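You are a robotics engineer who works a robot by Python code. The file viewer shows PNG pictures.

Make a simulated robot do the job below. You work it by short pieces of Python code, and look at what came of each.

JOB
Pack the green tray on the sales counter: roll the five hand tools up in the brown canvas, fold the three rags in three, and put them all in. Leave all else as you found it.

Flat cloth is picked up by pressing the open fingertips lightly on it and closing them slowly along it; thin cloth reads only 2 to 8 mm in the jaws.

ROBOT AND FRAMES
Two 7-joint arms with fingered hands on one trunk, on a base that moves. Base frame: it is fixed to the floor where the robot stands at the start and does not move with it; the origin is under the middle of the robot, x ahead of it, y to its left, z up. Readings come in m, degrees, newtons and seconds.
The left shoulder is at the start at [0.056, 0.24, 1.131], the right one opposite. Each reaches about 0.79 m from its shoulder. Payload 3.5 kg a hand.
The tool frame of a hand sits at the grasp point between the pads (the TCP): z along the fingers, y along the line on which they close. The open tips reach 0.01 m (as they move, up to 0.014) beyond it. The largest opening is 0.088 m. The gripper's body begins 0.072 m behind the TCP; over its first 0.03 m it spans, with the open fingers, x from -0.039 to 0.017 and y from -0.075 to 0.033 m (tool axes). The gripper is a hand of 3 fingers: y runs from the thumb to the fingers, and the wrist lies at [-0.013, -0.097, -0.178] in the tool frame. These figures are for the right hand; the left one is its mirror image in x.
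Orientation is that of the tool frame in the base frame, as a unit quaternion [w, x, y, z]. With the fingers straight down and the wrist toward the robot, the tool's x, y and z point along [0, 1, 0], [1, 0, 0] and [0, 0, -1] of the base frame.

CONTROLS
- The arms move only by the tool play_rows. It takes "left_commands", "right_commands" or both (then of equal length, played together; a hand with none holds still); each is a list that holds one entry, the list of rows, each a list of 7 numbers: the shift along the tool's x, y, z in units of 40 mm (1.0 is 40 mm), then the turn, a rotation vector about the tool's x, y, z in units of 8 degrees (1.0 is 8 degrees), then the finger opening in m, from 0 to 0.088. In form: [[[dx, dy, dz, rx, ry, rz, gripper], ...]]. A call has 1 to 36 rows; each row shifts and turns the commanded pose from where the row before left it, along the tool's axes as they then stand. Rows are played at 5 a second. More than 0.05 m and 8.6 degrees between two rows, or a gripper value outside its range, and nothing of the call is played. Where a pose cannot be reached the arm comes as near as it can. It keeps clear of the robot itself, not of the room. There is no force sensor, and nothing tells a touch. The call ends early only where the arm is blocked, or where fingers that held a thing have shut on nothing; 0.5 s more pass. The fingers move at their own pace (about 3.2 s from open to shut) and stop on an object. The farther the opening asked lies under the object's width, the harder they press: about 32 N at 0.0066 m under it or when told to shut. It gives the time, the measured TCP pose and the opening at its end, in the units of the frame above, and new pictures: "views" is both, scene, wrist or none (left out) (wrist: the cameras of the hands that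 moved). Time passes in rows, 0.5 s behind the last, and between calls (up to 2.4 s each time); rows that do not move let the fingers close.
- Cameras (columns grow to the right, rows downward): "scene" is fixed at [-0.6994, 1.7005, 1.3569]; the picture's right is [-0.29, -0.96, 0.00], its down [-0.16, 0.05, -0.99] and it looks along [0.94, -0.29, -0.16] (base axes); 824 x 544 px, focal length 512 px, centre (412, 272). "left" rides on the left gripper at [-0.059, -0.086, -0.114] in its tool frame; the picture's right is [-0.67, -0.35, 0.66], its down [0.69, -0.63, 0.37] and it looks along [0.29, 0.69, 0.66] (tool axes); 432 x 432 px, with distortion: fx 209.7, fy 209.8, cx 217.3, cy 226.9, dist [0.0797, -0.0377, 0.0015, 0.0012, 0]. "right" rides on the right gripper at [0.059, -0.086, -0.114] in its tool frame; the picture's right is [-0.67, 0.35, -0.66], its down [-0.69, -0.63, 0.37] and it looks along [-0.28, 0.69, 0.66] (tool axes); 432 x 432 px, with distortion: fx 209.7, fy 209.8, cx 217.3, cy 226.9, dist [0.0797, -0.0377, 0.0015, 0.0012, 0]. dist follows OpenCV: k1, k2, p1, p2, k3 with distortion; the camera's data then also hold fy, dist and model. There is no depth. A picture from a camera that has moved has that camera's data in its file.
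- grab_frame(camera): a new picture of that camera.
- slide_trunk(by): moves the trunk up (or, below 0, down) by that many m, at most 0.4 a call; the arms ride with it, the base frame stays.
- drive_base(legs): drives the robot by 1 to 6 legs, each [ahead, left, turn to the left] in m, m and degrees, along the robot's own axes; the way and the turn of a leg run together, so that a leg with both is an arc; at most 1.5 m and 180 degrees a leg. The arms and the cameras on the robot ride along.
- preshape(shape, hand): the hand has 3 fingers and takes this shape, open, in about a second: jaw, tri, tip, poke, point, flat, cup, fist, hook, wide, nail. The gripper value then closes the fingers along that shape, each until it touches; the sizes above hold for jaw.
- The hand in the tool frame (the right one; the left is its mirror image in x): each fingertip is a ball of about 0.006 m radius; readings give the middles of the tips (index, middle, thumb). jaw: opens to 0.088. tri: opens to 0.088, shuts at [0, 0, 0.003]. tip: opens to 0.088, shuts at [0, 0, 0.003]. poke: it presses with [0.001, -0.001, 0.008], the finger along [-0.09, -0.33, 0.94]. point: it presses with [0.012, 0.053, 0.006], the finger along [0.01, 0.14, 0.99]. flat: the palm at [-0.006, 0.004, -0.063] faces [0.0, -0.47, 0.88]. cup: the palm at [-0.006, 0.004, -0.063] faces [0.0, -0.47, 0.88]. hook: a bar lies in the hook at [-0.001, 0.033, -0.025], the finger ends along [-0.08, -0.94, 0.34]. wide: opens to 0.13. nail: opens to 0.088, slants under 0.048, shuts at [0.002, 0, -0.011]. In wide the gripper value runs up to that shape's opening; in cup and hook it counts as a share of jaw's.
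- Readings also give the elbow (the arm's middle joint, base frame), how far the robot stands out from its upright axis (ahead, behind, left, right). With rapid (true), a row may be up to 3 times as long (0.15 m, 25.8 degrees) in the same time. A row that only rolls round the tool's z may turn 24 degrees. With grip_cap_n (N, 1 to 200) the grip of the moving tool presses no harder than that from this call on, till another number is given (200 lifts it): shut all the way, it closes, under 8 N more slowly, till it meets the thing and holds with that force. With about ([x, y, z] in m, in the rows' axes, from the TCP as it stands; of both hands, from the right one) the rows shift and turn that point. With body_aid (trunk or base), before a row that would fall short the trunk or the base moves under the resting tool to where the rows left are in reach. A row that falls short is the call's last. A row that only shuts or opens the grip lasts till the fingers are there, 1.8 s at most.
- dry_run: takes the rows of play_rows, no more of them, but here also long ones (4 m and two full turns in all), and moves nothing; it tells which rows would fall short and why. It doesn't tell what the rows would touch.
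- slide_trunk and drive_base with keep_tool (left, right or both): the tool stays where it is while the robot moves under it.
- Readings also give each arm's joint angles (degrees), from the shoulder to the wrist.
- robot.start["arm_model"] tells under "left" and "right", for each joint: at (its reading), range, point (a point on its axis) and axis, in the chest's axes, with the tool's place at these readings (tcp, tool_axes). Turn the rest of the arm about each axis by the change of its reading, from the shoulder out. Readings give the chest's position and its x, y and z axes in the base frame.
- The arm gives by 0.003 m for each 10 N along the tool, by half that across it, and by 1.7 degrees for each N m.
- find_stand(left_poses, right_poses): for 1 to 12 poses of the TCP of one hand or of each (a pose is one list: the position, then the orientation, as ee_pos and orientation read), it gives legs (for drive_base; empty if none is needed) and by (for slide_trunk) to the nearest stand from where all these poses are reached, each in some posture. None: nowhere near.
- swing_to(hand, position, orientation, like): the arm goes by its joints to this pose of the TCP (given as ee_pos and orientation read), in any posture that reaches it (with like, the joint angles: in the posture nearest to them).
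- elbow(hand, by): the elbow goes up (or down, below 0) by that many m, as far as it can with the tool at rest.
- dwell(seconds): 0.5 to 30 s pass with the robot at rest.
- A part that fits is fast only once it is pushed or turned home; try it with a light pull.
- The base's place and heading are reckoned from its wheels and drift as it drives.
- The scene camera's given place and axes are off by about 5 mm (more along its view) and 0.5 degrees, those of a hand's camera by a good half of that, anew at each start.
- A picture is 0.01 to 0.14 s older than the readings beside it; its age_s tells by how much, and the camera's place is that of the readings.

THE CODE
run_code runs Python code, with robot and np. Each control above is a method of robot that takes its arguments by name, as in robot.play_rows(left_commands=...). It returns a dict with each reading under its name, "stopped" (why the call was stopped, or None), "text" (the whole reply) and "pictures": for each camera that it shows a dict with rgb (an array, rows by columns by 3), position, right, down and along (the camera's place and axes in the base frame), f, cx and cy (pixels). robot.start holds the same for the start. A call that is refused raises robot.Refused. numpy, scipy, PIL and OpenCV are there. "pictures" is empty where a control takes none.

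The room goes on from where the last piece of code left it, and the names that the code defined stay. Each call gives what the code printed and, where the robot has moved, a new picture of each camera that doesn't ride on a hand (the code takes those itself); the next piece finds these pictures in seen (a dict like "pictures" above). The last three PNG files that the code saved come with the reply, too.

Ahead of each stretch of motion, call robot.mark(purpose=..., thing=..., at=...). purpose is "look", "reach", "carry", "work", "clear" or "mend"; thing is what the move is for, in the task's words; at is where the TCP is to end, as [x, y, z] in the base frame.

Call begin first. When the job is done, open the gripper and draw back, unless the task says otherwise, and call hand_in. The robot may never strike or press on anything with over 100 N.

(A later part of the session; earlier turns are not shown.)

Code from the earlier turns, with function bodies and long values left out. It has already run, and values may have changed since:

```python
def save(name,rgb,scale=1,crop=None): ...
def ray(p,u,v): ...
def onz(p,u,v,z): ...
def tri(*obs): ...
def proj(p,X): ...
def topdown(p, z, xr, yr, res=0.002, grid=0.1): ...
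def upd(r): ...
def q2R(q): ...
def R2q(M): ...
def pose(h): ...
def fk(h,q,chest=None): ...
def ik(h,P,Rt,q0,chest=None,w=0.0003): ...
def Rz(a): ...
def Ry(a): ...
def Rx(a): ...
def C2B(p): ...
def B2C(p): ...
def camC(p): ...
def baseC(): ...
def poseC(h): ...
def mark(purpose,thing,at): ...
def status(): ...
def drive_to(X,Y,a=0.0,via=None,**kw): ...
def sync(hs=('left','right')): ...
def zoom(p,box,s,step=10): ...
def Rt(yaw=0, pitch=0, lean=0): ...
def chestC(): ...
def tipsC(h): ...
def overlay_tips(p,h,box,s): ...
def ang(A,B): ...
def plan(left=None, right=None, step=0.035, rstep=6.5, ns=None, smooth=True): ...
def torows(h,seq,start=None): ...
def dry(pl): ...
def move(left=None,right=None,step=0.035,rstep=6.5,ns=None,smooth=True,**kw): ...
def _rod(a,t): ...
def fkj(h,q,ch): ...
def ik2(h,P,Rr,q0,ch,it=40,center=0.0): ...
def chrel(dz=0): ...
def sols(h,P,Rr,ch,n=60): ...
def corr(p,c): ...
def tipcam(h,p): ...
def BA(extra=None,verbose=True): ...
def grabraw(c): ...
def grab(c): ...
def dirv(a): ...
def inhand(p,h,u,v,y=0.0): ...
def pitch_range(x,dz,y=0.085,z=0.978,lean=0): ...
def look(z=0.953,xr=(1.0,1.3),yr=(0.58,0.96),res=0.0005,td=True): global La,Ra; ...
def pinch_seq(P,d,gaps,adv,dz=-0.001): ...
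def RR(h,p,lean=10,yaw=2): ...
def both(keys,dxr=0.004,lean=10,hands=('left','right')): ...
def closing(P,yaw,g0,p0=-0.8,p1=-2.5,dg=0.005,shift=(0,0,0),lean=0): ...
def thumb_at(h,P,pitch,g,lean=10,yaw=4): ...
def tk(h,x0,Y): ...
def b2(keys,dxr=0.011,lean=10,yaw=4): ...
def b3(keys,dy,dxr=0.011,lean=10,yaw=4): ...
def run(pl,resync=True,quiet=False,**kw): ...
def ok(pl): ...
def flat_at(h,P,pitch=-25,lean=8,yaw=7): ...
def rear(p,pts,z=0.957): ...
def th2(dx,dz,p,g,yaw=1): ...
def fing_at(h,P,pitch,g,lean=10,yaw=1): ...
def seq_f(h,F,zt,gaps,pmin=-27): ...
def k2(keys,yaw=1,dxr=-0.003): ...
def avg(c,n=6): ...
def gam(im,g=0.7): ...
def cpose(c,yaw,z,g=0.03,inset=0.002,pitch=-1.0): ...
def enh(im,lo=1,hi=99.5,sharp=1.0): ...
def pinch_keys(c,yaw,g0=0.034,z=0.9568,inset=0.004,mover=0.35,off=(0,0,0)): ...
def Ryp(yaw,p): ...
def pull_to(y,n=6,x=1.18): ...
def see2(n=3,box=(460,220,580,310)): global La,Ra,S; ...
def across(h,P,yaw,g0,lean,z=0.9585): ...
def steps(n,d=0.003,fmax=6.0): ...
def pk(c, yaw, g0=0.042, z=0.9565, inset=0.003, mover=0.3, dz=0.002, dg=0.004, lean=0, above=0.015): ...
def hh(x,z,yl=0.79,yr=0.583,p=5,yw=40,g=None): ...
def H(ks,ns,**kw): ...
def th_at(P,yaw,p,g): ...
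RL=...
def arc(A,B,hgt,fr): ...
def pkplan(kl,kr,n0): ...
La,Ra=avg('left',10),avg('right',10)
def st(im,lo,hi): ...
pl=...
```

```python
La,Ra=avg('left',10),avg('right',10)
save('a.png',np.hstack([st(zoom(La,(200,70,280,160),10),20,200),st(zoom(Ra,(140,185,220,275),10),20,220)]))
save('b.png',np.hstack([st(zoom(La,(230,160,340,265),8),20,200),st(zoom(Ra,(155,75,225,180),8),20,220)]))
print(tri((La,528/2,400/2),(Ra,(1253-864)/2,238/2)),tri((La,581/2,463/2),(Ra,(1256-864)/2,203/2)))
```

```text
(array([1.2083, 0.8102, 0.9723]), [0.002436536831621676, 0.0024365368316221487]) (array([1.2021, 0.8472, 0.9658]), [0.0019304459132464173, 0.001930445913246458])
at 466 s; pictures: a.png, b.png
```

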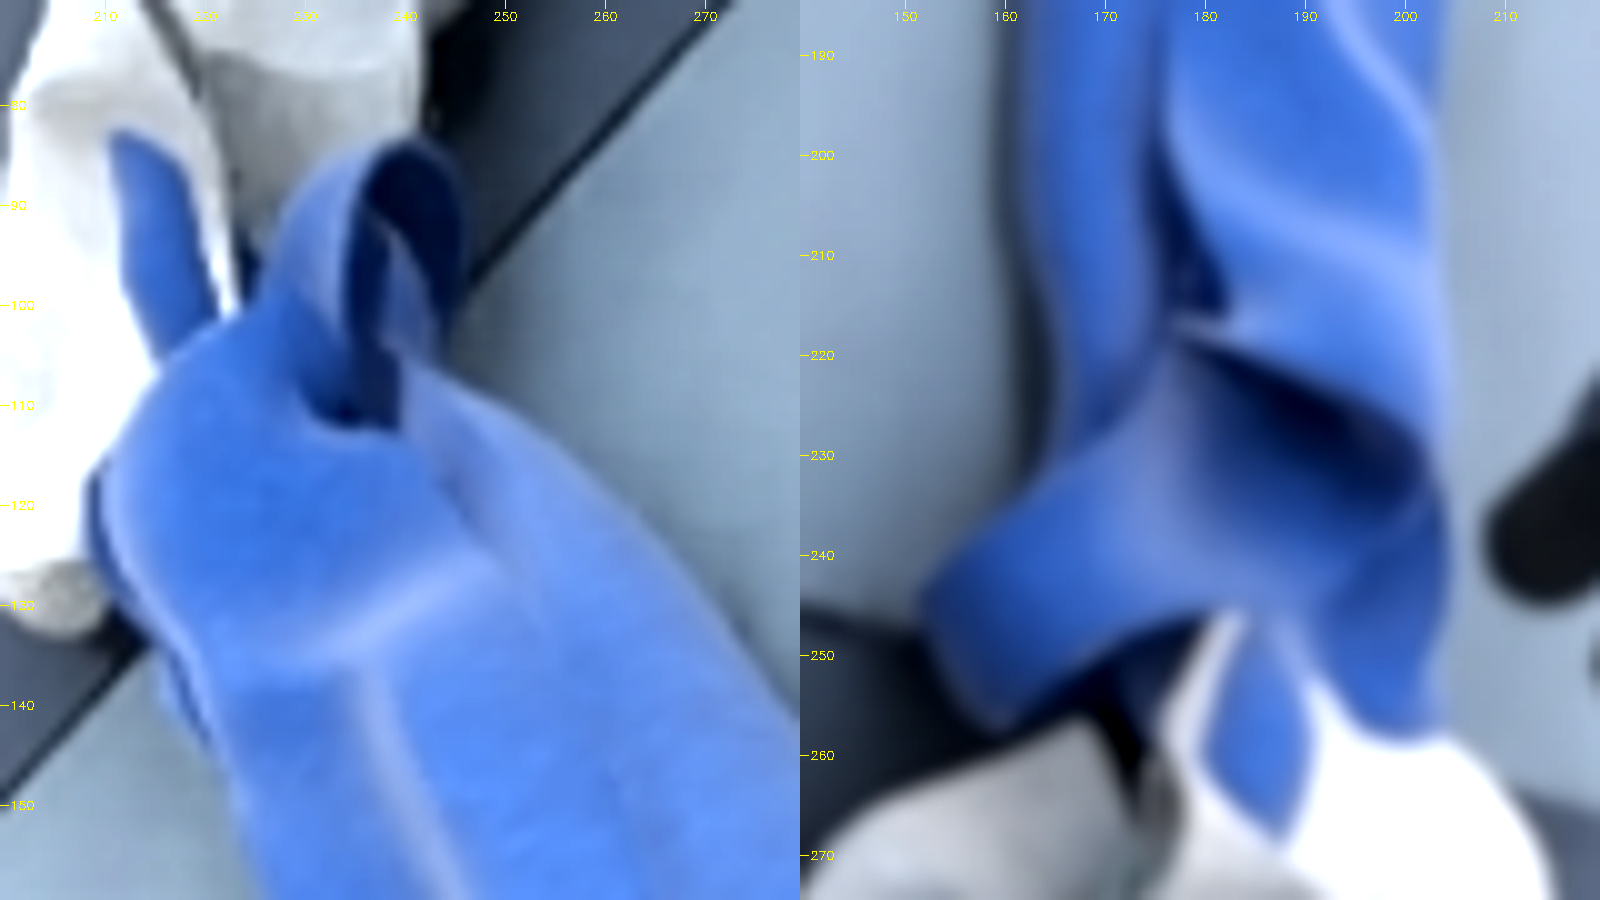

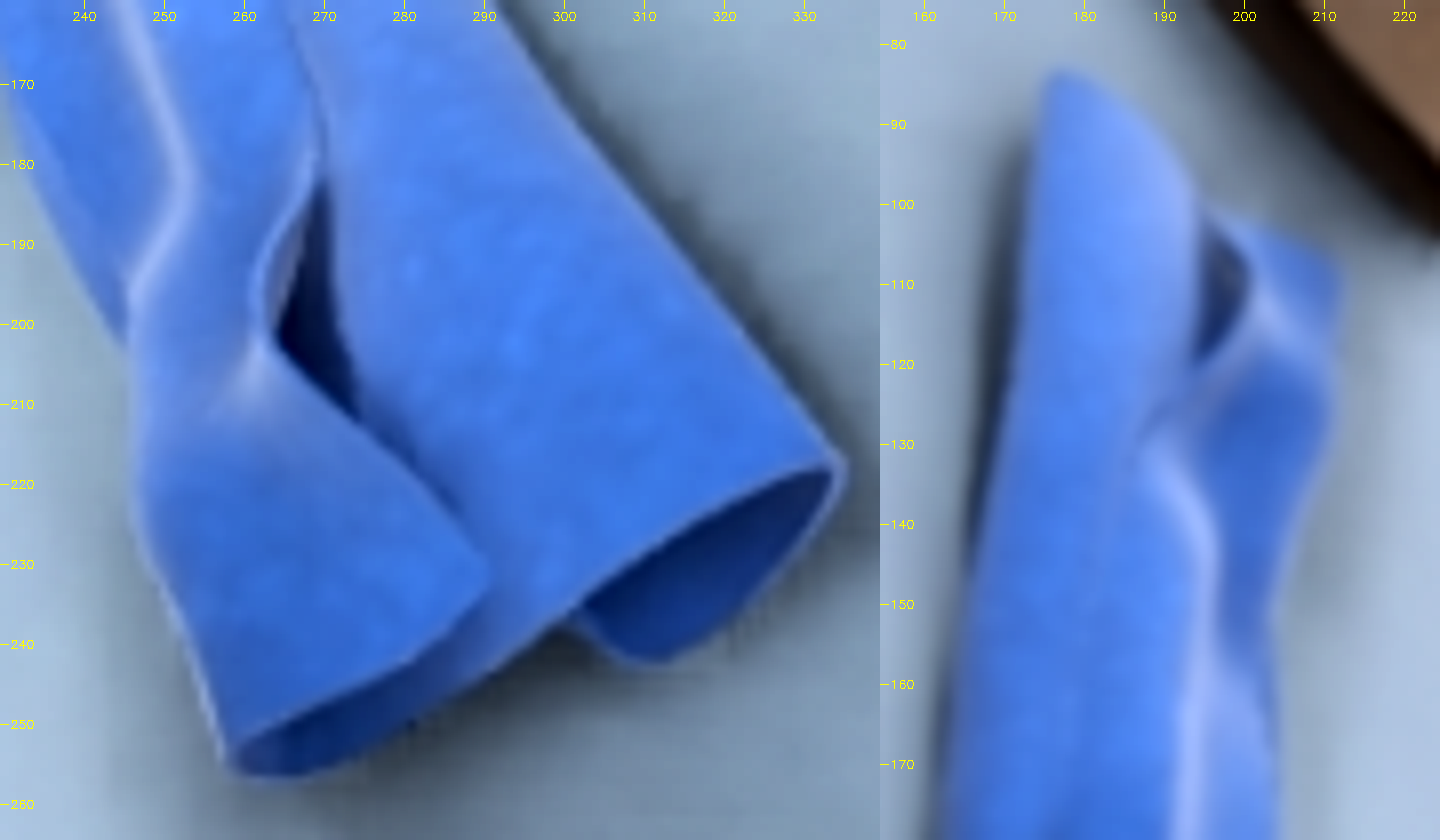

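```python
print('B',tri((La,227,98.5),(Ra,176.5,217)))
print('B2',tri((La,229,109),(Ra,182,215)))
print('edge',tri((La,211,114),(Ra,202,229)))
print('hem',tri((La,248,125),(Ra,176,197)))
print('ridge',tri((La,228,135),(Ra,200,211)))
print('loop',tri((La,240,84),(Ra,152,245)))
print('bluetip',tri((La,211,83),(Ra,187,269)))
```

```text
B (array([1.2097, 0.6497, 0.9875]), [0.002970808111430889, 0.0029708081114307285])
B2 (array([1.2167, 0.6574, 0.9809]), [0.0008730572089044608, 0.0008730572089051502])
edge (array([1.2411, 0.6466, 0.9901]), [9.032274649810306e-05, 9.032274649863535e-05])
hem (array([1.209 , 0.6852, 0.9632]), [0.001453750714052361, 0.001453750714052331])
ridge (array([1.2401, 0.6773, 0.9702]), [0.004659173090468735, 0.004659173090468271])
loop (array([1.1957, 0.6145, 0.9713]), [0.001545964158955374, 0.0015459641589555691])
bluetip (array([1.2276, 0.5949, 0.9958]), [0.0006036605351242351, 0.0006036605351239183])
at 466 s; pictures: none, as the robot has not moved
```

```python
def tf(T,F,g=None):
    # pose from the middles of the thumb tip T and the finger tips F
    T=np.array(T,float);F=np.array(F,float);d=F-T;L=np.linalg.norm(d)
    yaw=np.degrees(np.arctan2(d[1],d[0]));p=-np.degrees(np.arcsin(d[2]/L))-np.degrees(0.001/L)
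    Rr=Ryp(yaw,p);return ((T+F)/2-Rr@np.array([0,0,0.0025]),Rr,float(L-0.012) if g is None else g)
def close_path(T0,F0,T1,F1,n):
    return [tf(np.array(T0)+(np.array(T1)-T0)*s,np.array(F0)+(np.array(F1)-F0)*s) for s in np.linspace(0,1,n+1)]
cl=close_path(np.array([1.208,0.842,0.9635]),np.array([1.217,0.784,0.9645]),np.array([1.212,0.816,0.9635]),np.array([1.2157,0.792,0.9640]),9)
cr=close_path(np.array([1.214,0.637,0.983]),np.array([1.226,0.692,0.971]),np.array([1.2175,0.660,0.9745]),np.array([1.2227,0.684,0.9725]),9)
kl=[(cl[0][0]+[0,0,0.02],cl[0][1],cl[0][2])]+cl+[(None,None,0.0)]
kr=[(cr[0][0]+[0,0,0.03],cr[0][1],cr[0][2])]+cr+[(None,None,0.0)]
print(kl[1][0],kl[1][2],kl[-2][0],kl[-2][2],kr[1][0],kr[1][2],kr[-2][0],kr[-2][2])
pl=plan(left=kl,right=kr,ns=[4,3]+[1]*9+[2],smooth=False)
if ok(pl):
    run(pl,grip_cap_n=18);see2(4)
```

```text
[1.2125 0.8131 0.9665] 0.04670264048575665 [1.2138 0.8042 0.9662] 0.012288680491125817 [1.2201 0.665  0.9795] 0.04555866572463259 [1.2201 0.6721 0.976 ] 0.012638181751095181
left [1.2142 0.8044 0.9663] err mm [0.4 0.2 0.1] deg 0.2 gap 0.0075 q [ 41.  49. -33.  80. 120. -86. -37.] elb [0.93 1.   1.14]
right [1.2196 0.6737 0.9765] err mm [-0.5  1.6  0.5] deg 0.3 gap 0.0057 q [ 84.  19. -88.  65. 116. -46. -10.] elb [1.06 0.35 1.24]
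at 471 s; pictures: scene, c.png, a.png
```

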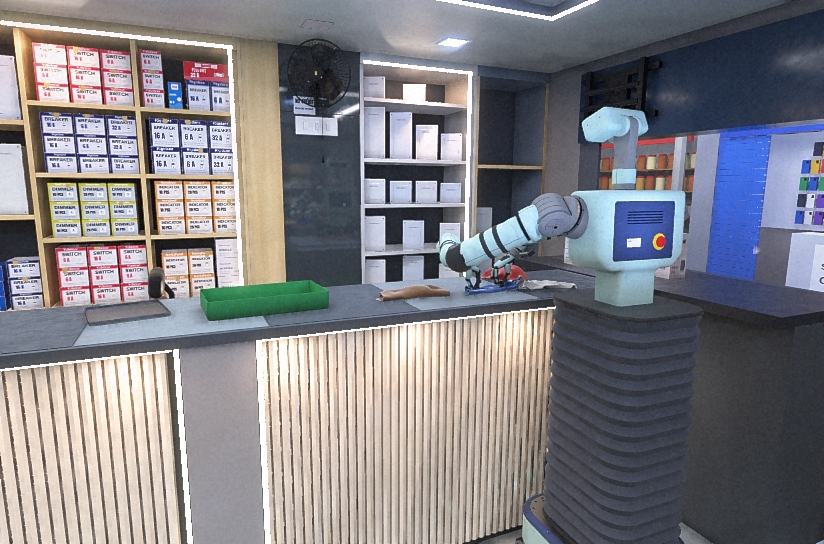

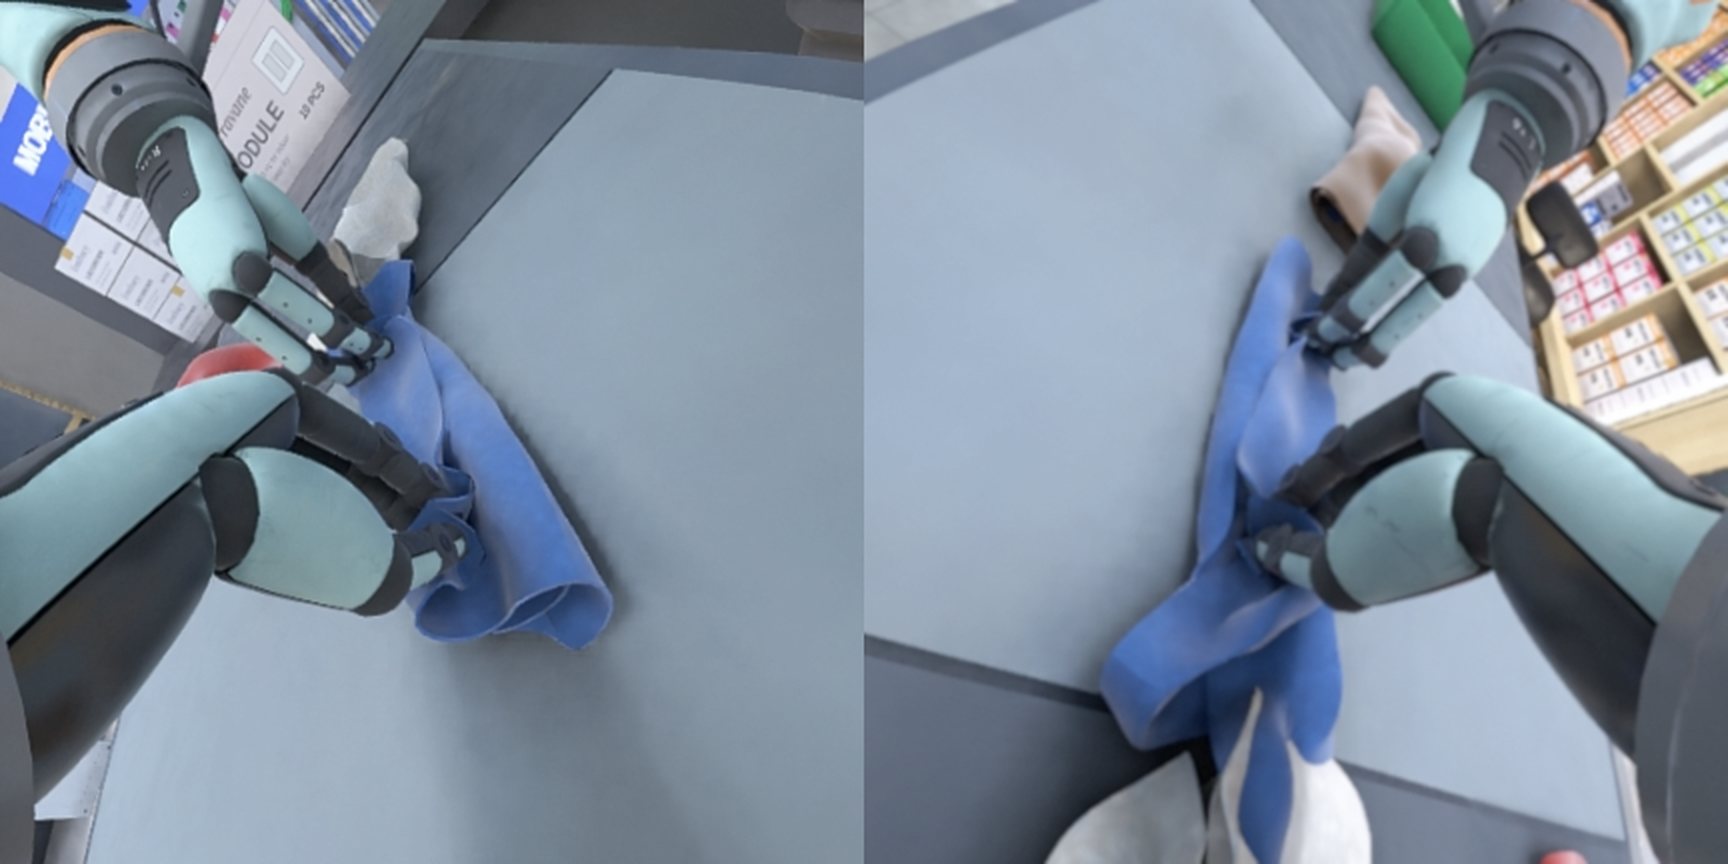

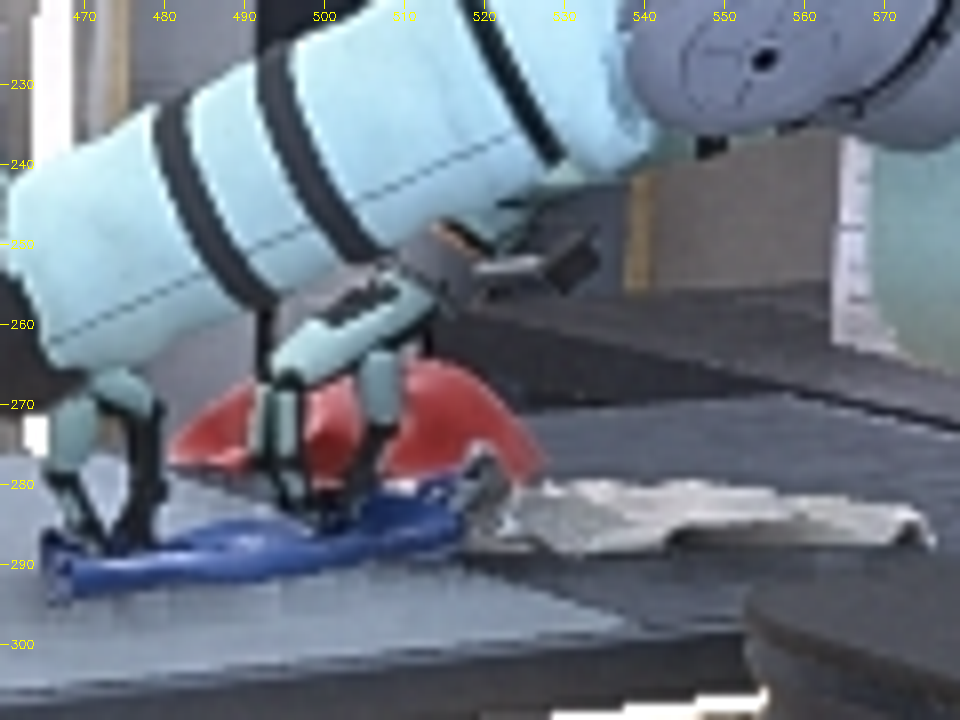

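```python
l=[([1.21,0.805,0.99],None,None),([1.195,0.812,1.08],Ryp(-78,0),None),([1.195,0.815,1.165],Ryp(-75,3),None)]
r=[([1.216,0.671,0.998],None,None),([1.20,0.665,1.085],Ryp(78,0),None),([1.20,0.66,1.17],Ryp(75,3),None)]
pl=plan(left=l,right=r,ns=[3,5,5])
if ok(pl):
    mark('work','fold the blue rag in three',[1.195,0.815,1.165])
    run(pl);see2(4,(440,200,580,310))
```

```text
left [1.195  0.8133 1.1658] err mm [ 0.  -1.7  0.8] deg 0.4 gap 0.0045 q [ 61.  66. -36.  94. 135. -98.  -6.] elb [0.95 1.04 1.26]
right [1.1987 0.6626 1.1707] err mm [-1.3  2.6  0.7] deg 0.7 gap 0.0045 q [104.  32. -83.  79. 128. -60.   7.] elb [1.05 0.32 1.37]
at 475 s; pictures: scene, c.png, a.png
```

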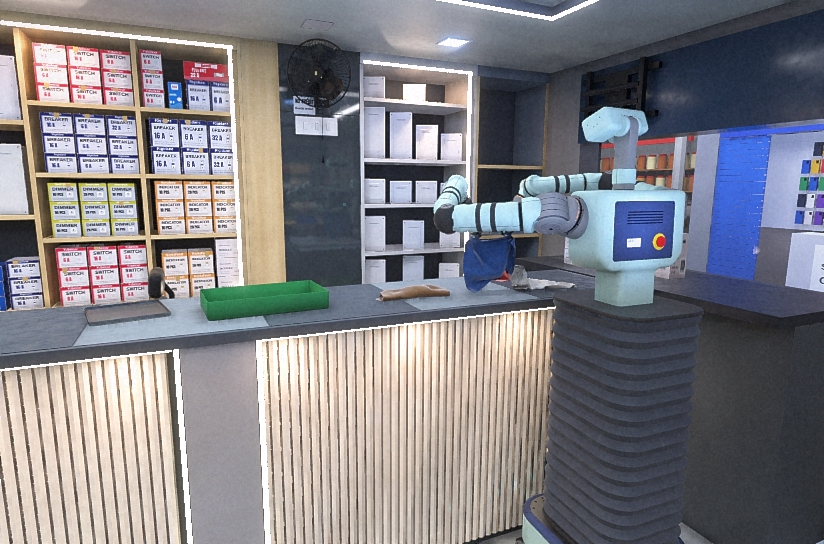

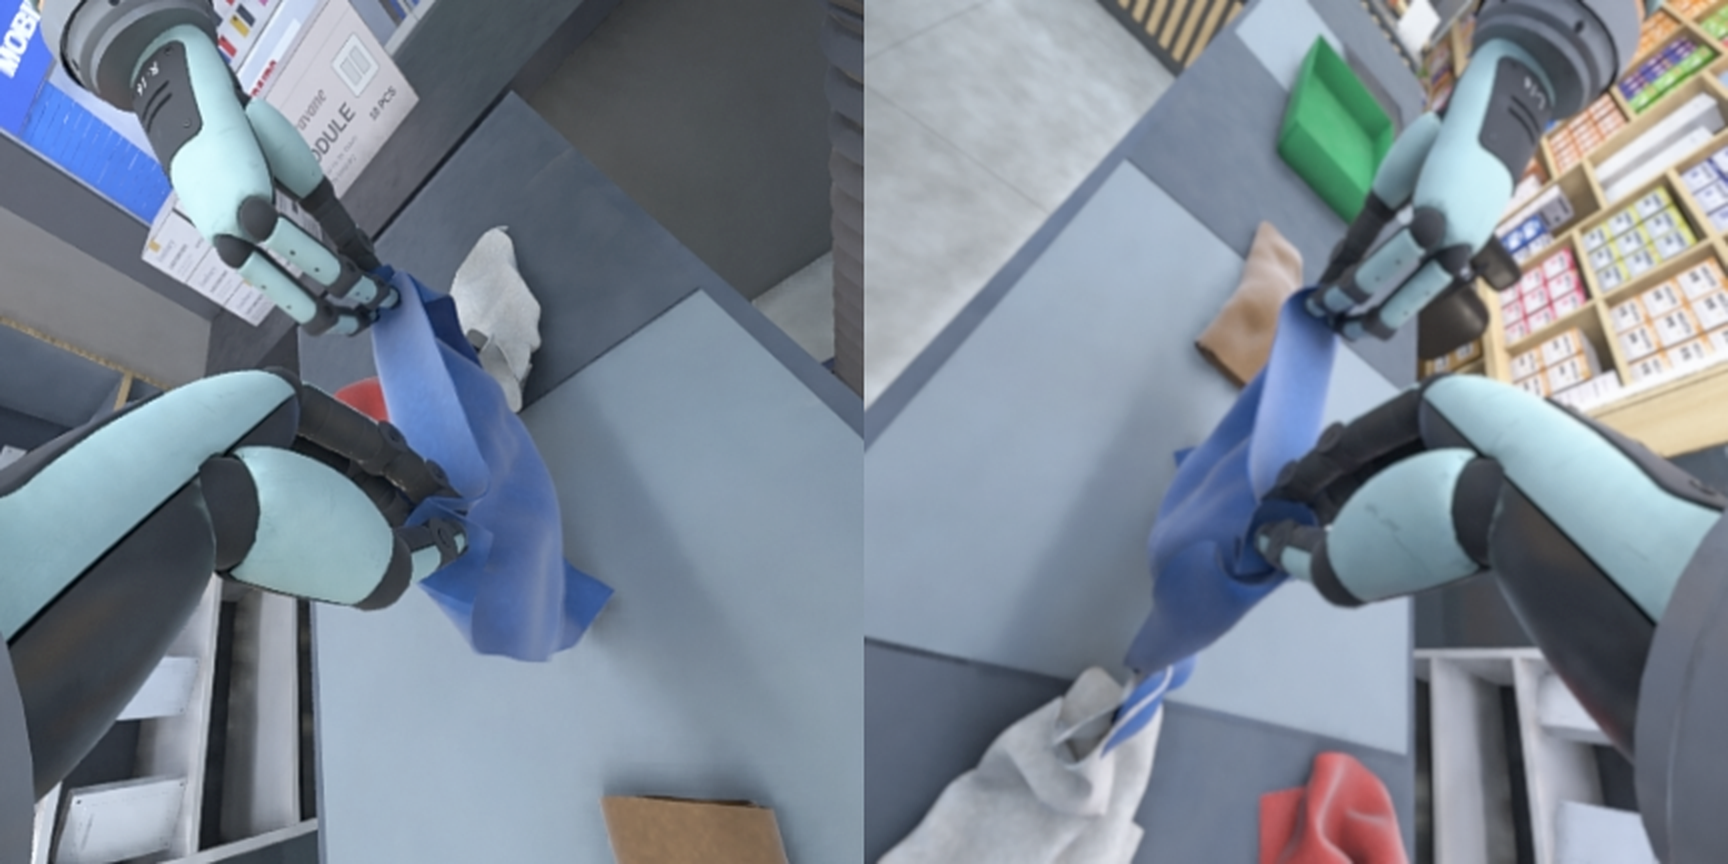

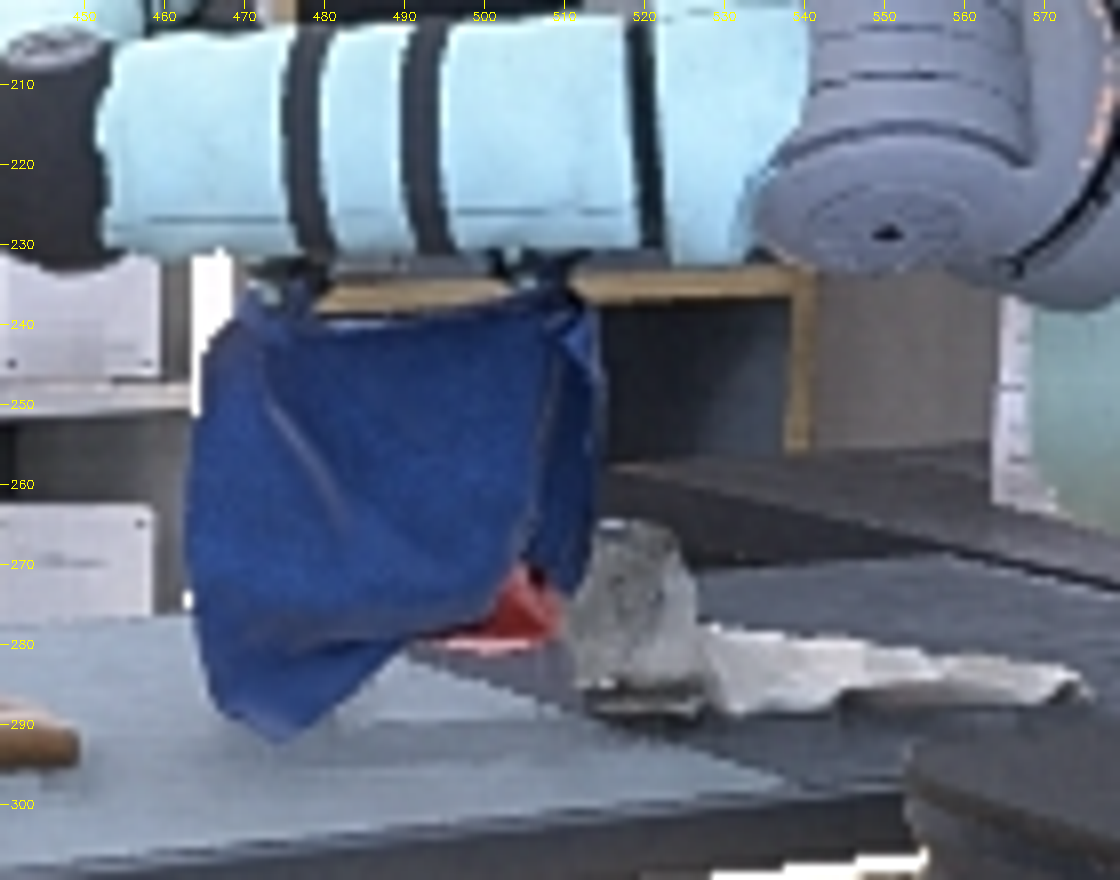

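```python
def B2(x,zl,zr,tl=0,yl=0.812,yr=0.668,yw=75,dx=0.005,p=3): return (([x,yl,zl],RL(-yw,tl,p),None),([x+dx,yr,zr],RL(yw,tl,p),None))
ks=[B2(1.24,1.19,1.172,-5),B2(1.278,1.185,1.165,-10),B2(1.25,1.155,1.145,-6),B2(1.19,1.13,1.125,0),B2(1.14,1.112,1.112,0)]
H(ks,[3,3,3,4,4]);see2(4,(440,200,580,310))
save('b.png',np.hstack([topdown(p,0.955,(1.08,1.36),(0.52,0.94),0.0005,0.05) for p in(La,Ra)]))
```

```text
left [1.1394 0.812  1.1121] err mm [-0.6  0.   0.1] deg 0.2 gap 0.0042 q [ 46.  71. -31. 110. 128. -89.  -6.] elb [0.9  1.07 1.23]
right [1.1443 0.669  1.1126] err mm [-0.7  1.   0.6] deg 0.4 gap 0.0045 q [104.  33. -91.  94. 113. -47.  19.] elb [1.05 0.31 1.37]
at 479 s; pictures: scene, c.png, a.png, b.png
```

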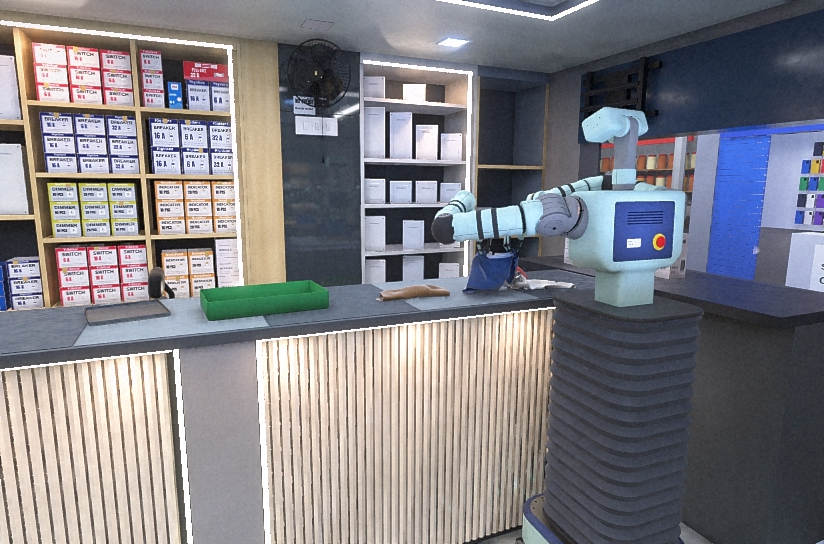

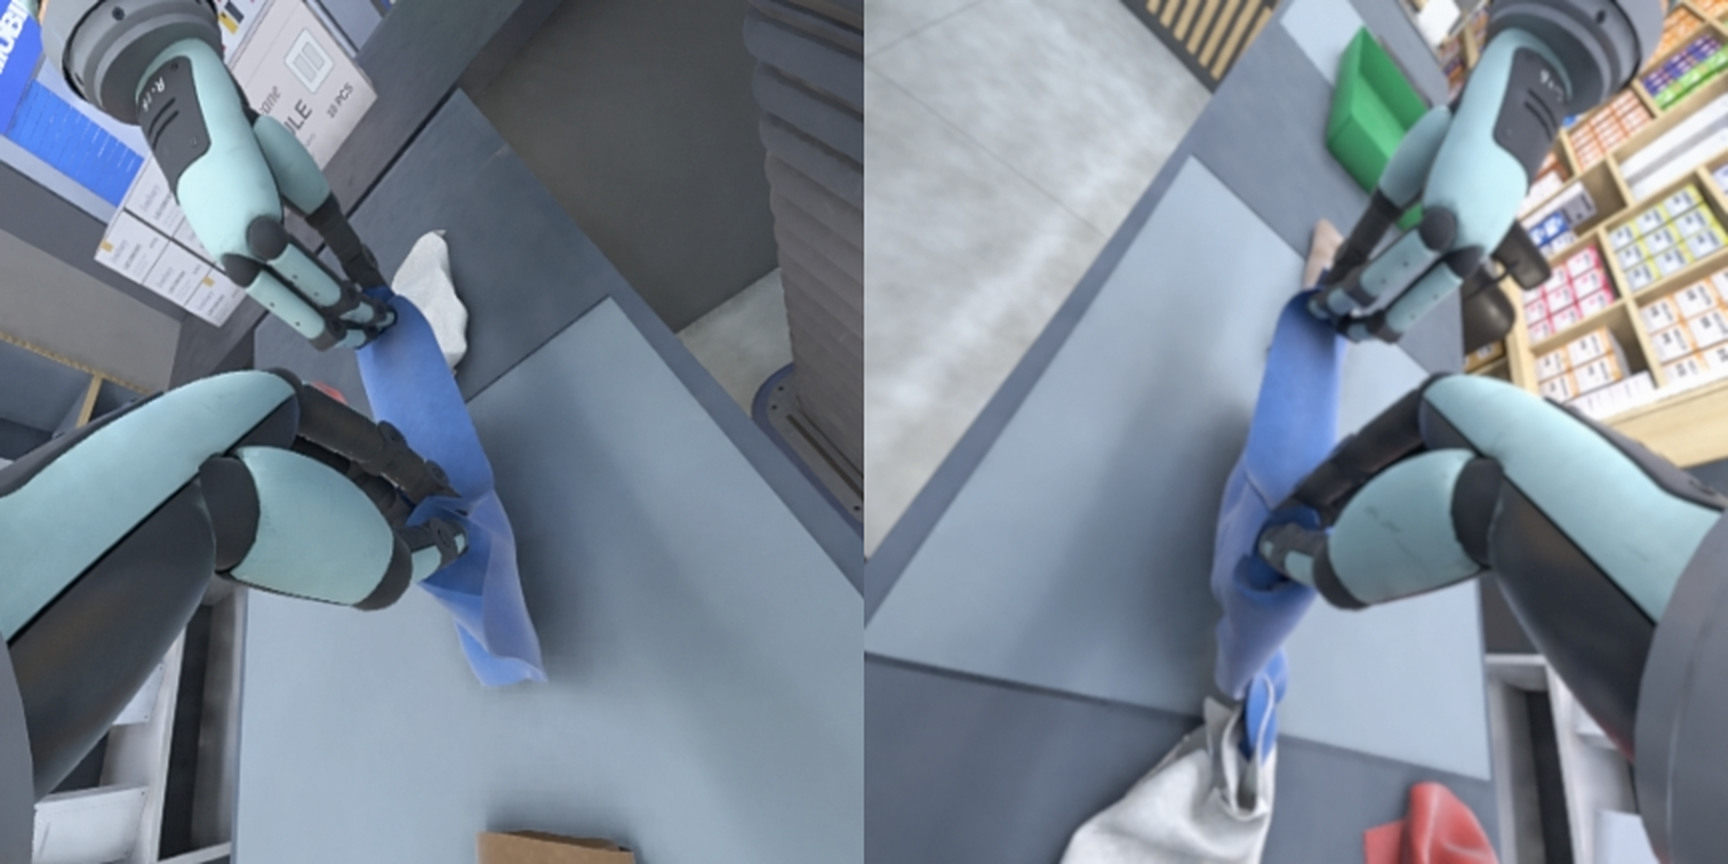

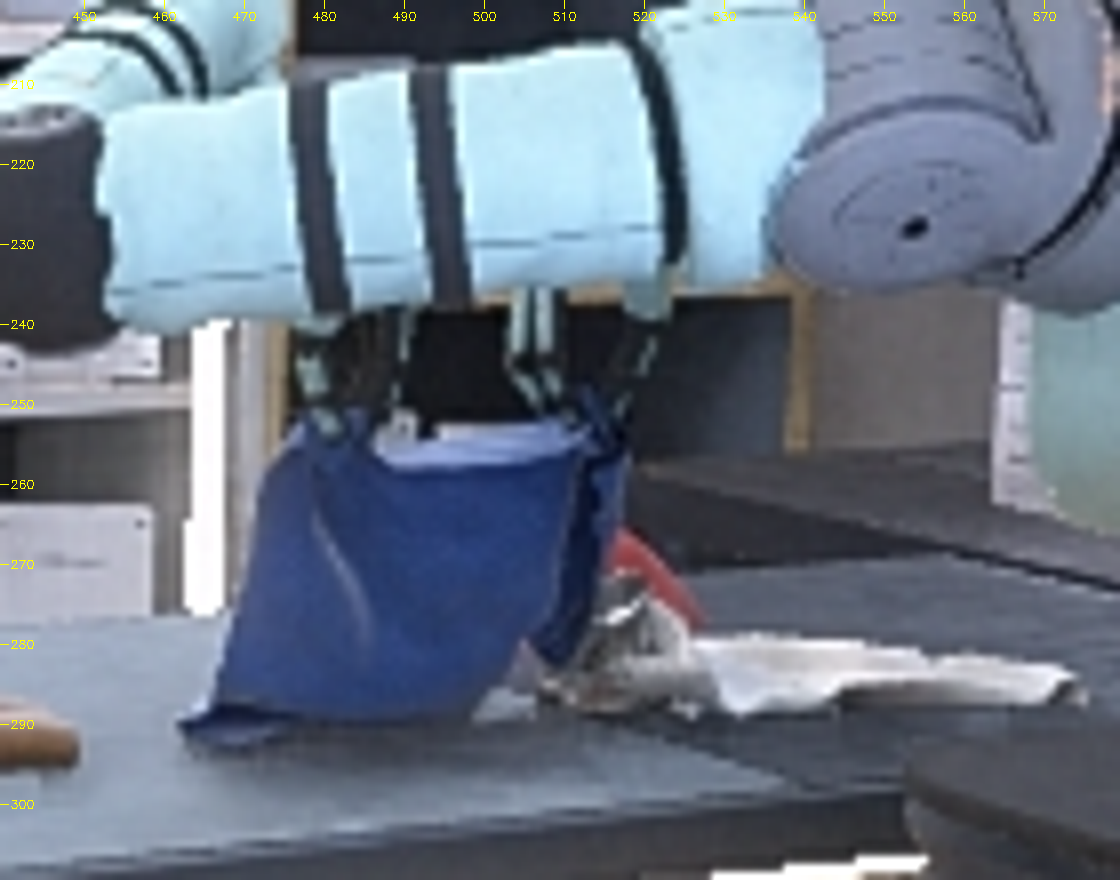

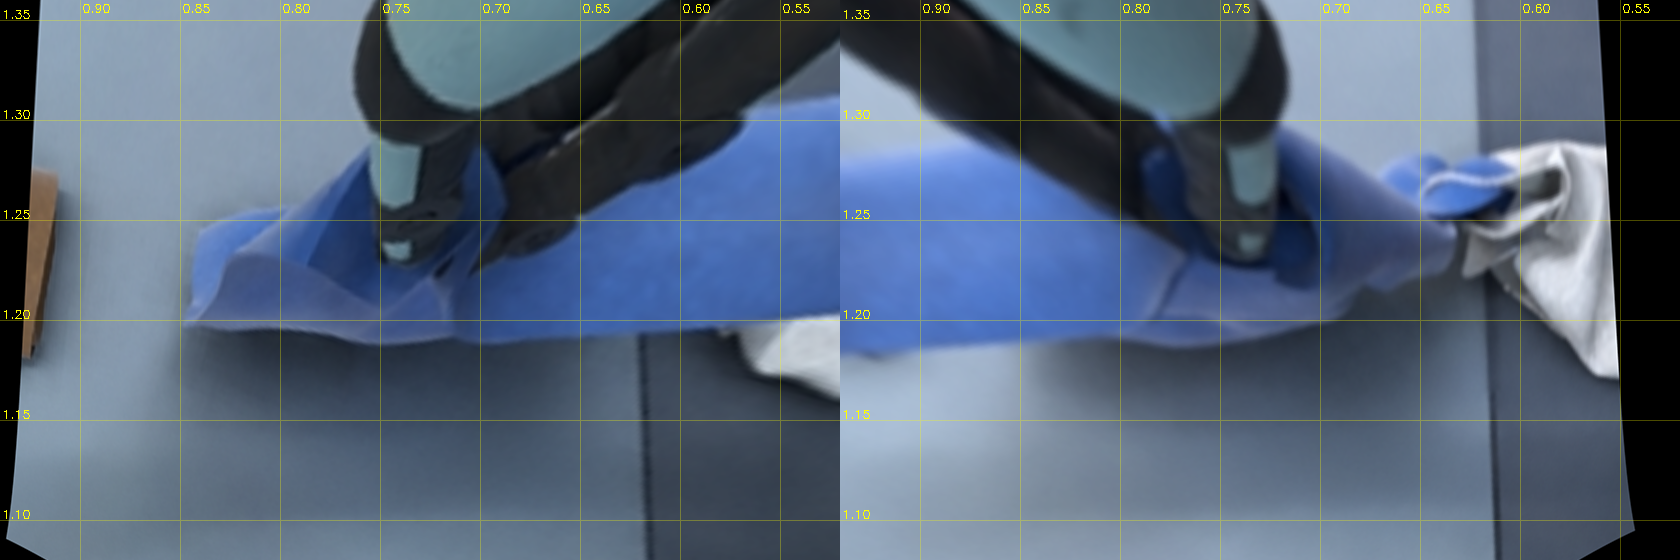

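```python
H([B2(1.115,1.085,1.085,0)],[3]);see2(6,(440,220,560,310))
save('b.png',np.hstack([topdown(p,0.955,(1.08,1.36),(0.52,0.94),0.0005,0.05) for p in(La,Ra)]))
```

```text
left [1.1148 0.8123 1.085 ] err mm [-0.2  0.3  0. ] deg 0.2 gap 0.0042 q [ 40.  72. -30. 115. 124. -84.  -7.] elb [0.88 1.08 1.22]
right [1.1187 0.6687 1.0851] err mm [-1.3  0.7  0.1] deg 0.4 gap 0.0045 q [104.  32. -94. 100. 104. -42.  27.] elb [1.05 0.31 1.36]
at 480 s; pictures: scene, c.png, a.png, b.png
```

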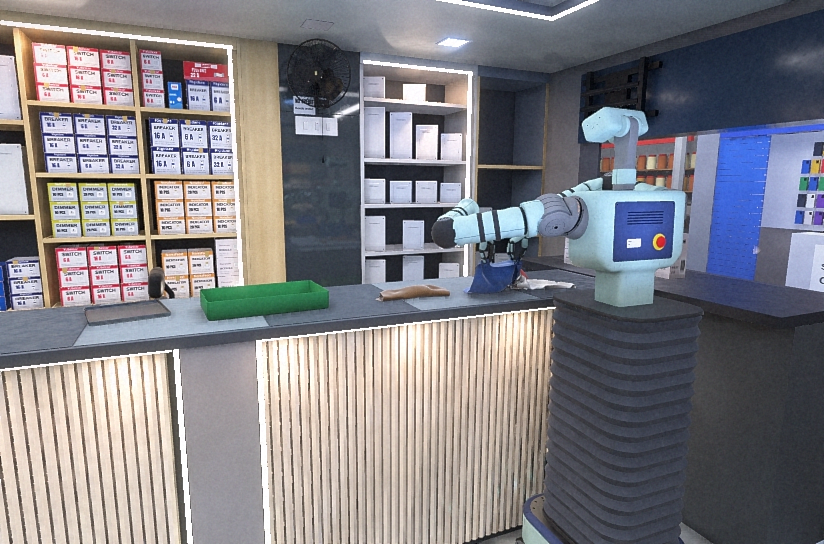

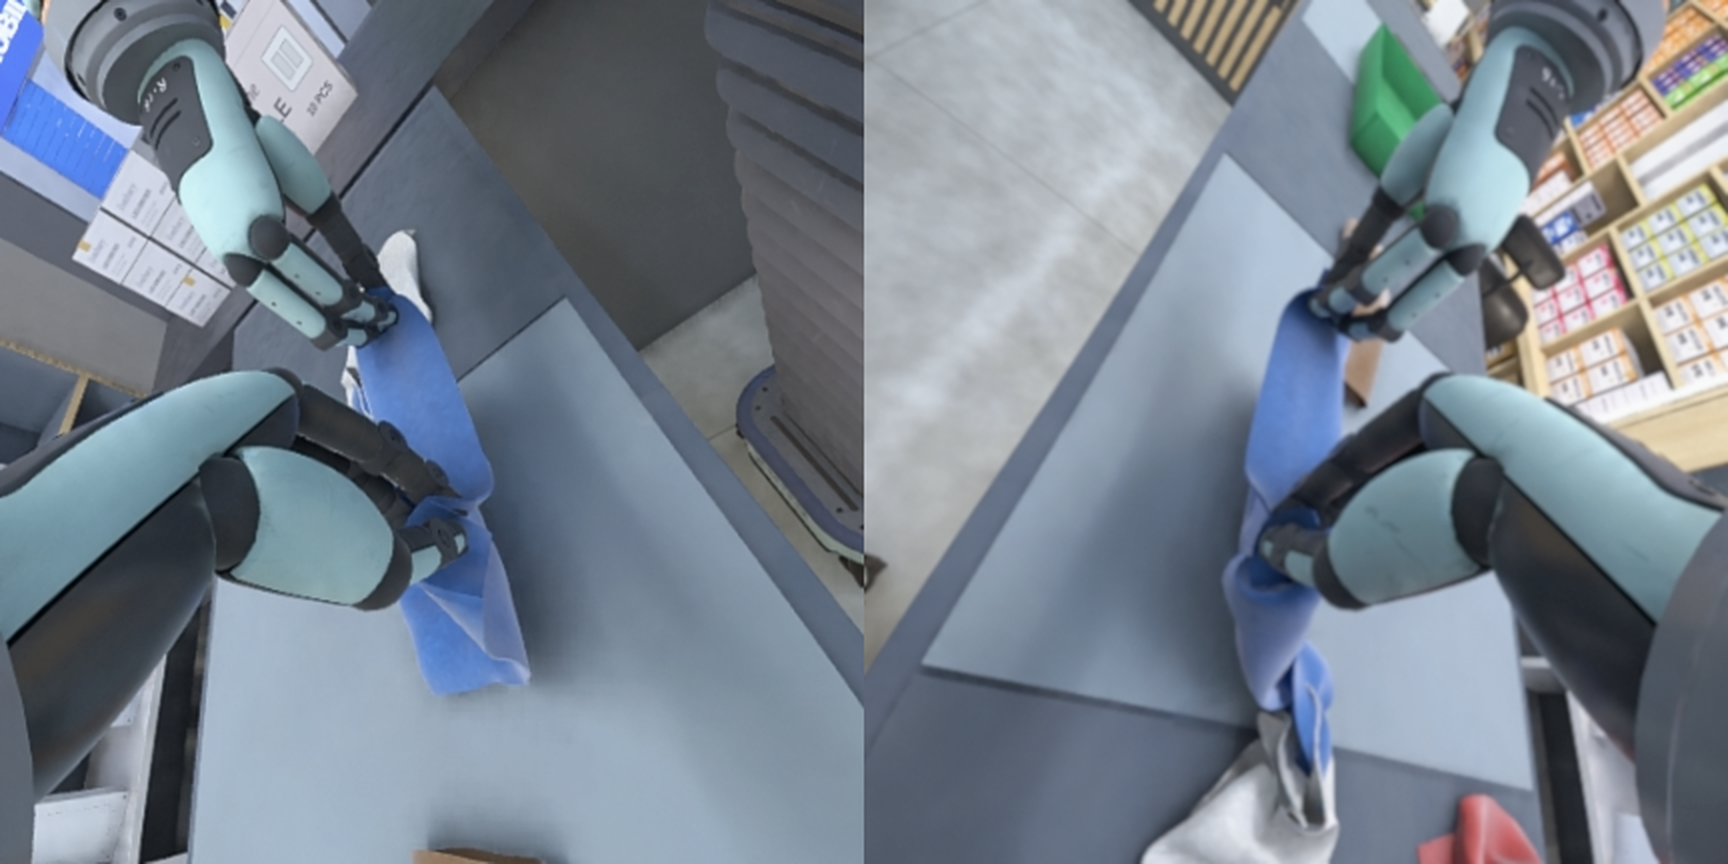

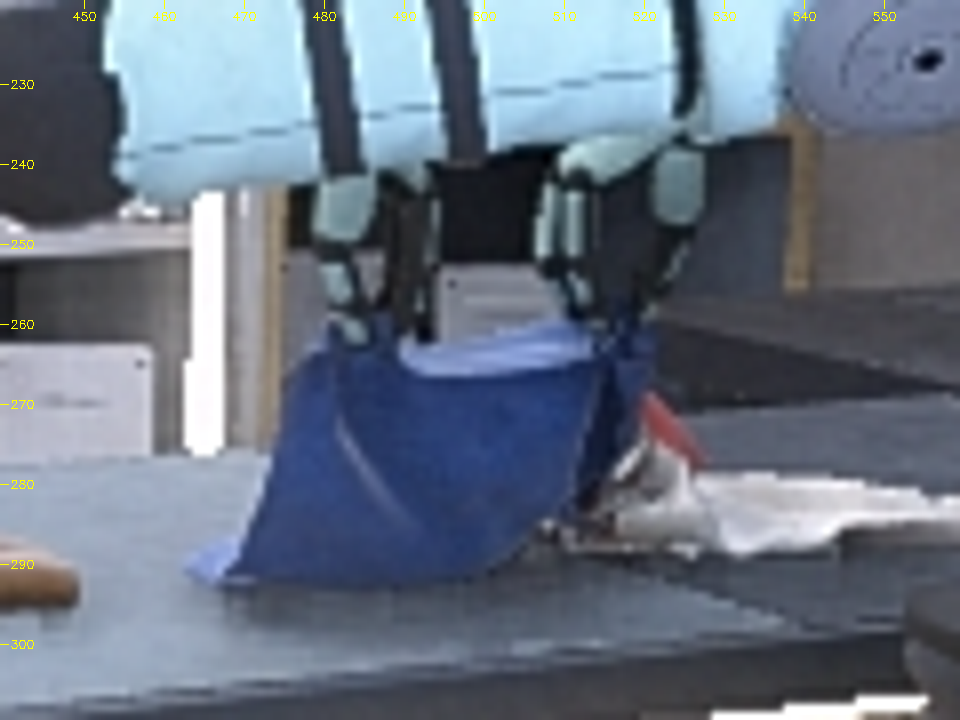

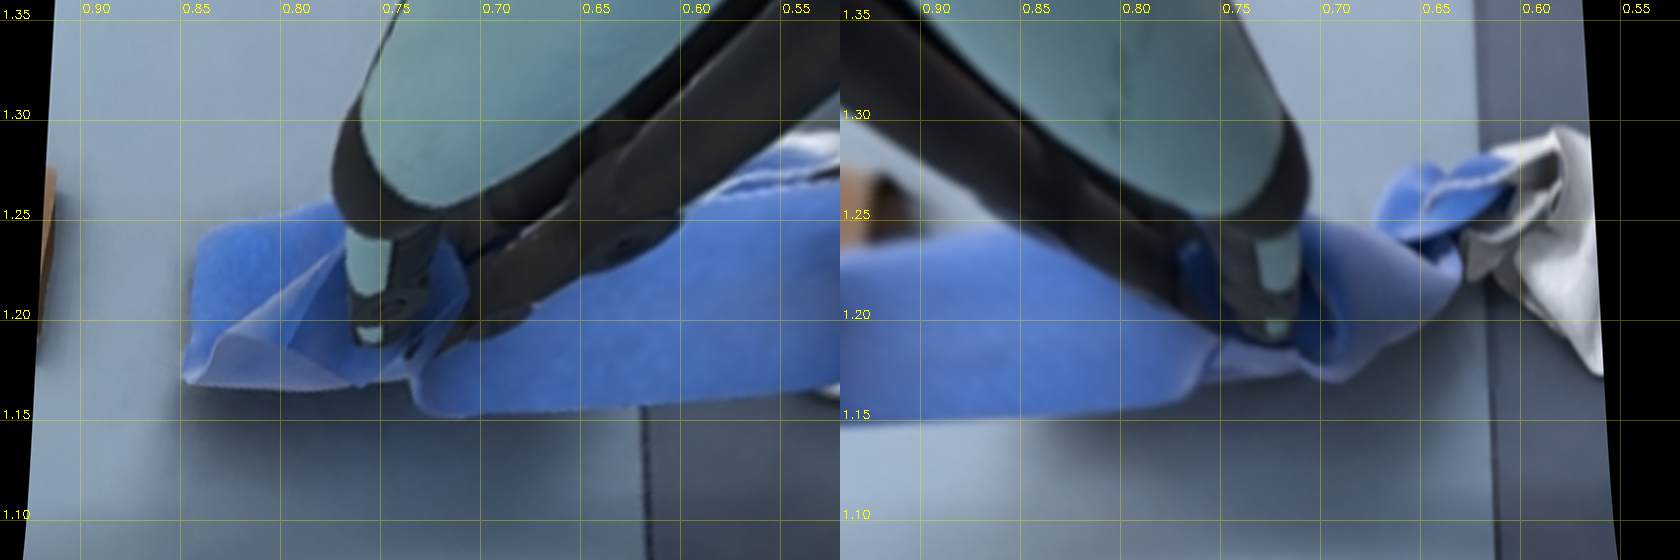

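```python
H([B2(1.16,1.083,1.085,0),B2(1.208,1.062,1.066,-3),B2(1.243,1.026,1.034,-8)],[3,3,3]);see2(6,(440,220,560,310))
save('b.png',np.hstack([topdown(p,0.96,(1.08,1.36),(0.52,0.94),0.0005,0.05) for p in(La,Ra)]))
```

```text
left [1.2442 0.8125 1.0251] err mm [ 1.2  0.5 -0.9] deg 0.2 gap 0.0042 q [ 46.  53. -33.  86. 112. -84. -26.] elb [0.94 1.01 1.16]
right [1.2481 0.6696 1.0338] err mm [ 0.1  1.6 -0.2] deg 0.3 gap 0.0045 q [ 92.  22. -90.  70. 109. -44.  -2.] elb [1.06 0.34 1.29]
at 482 s; pictures: scene, c.png, a.png, b.png
```

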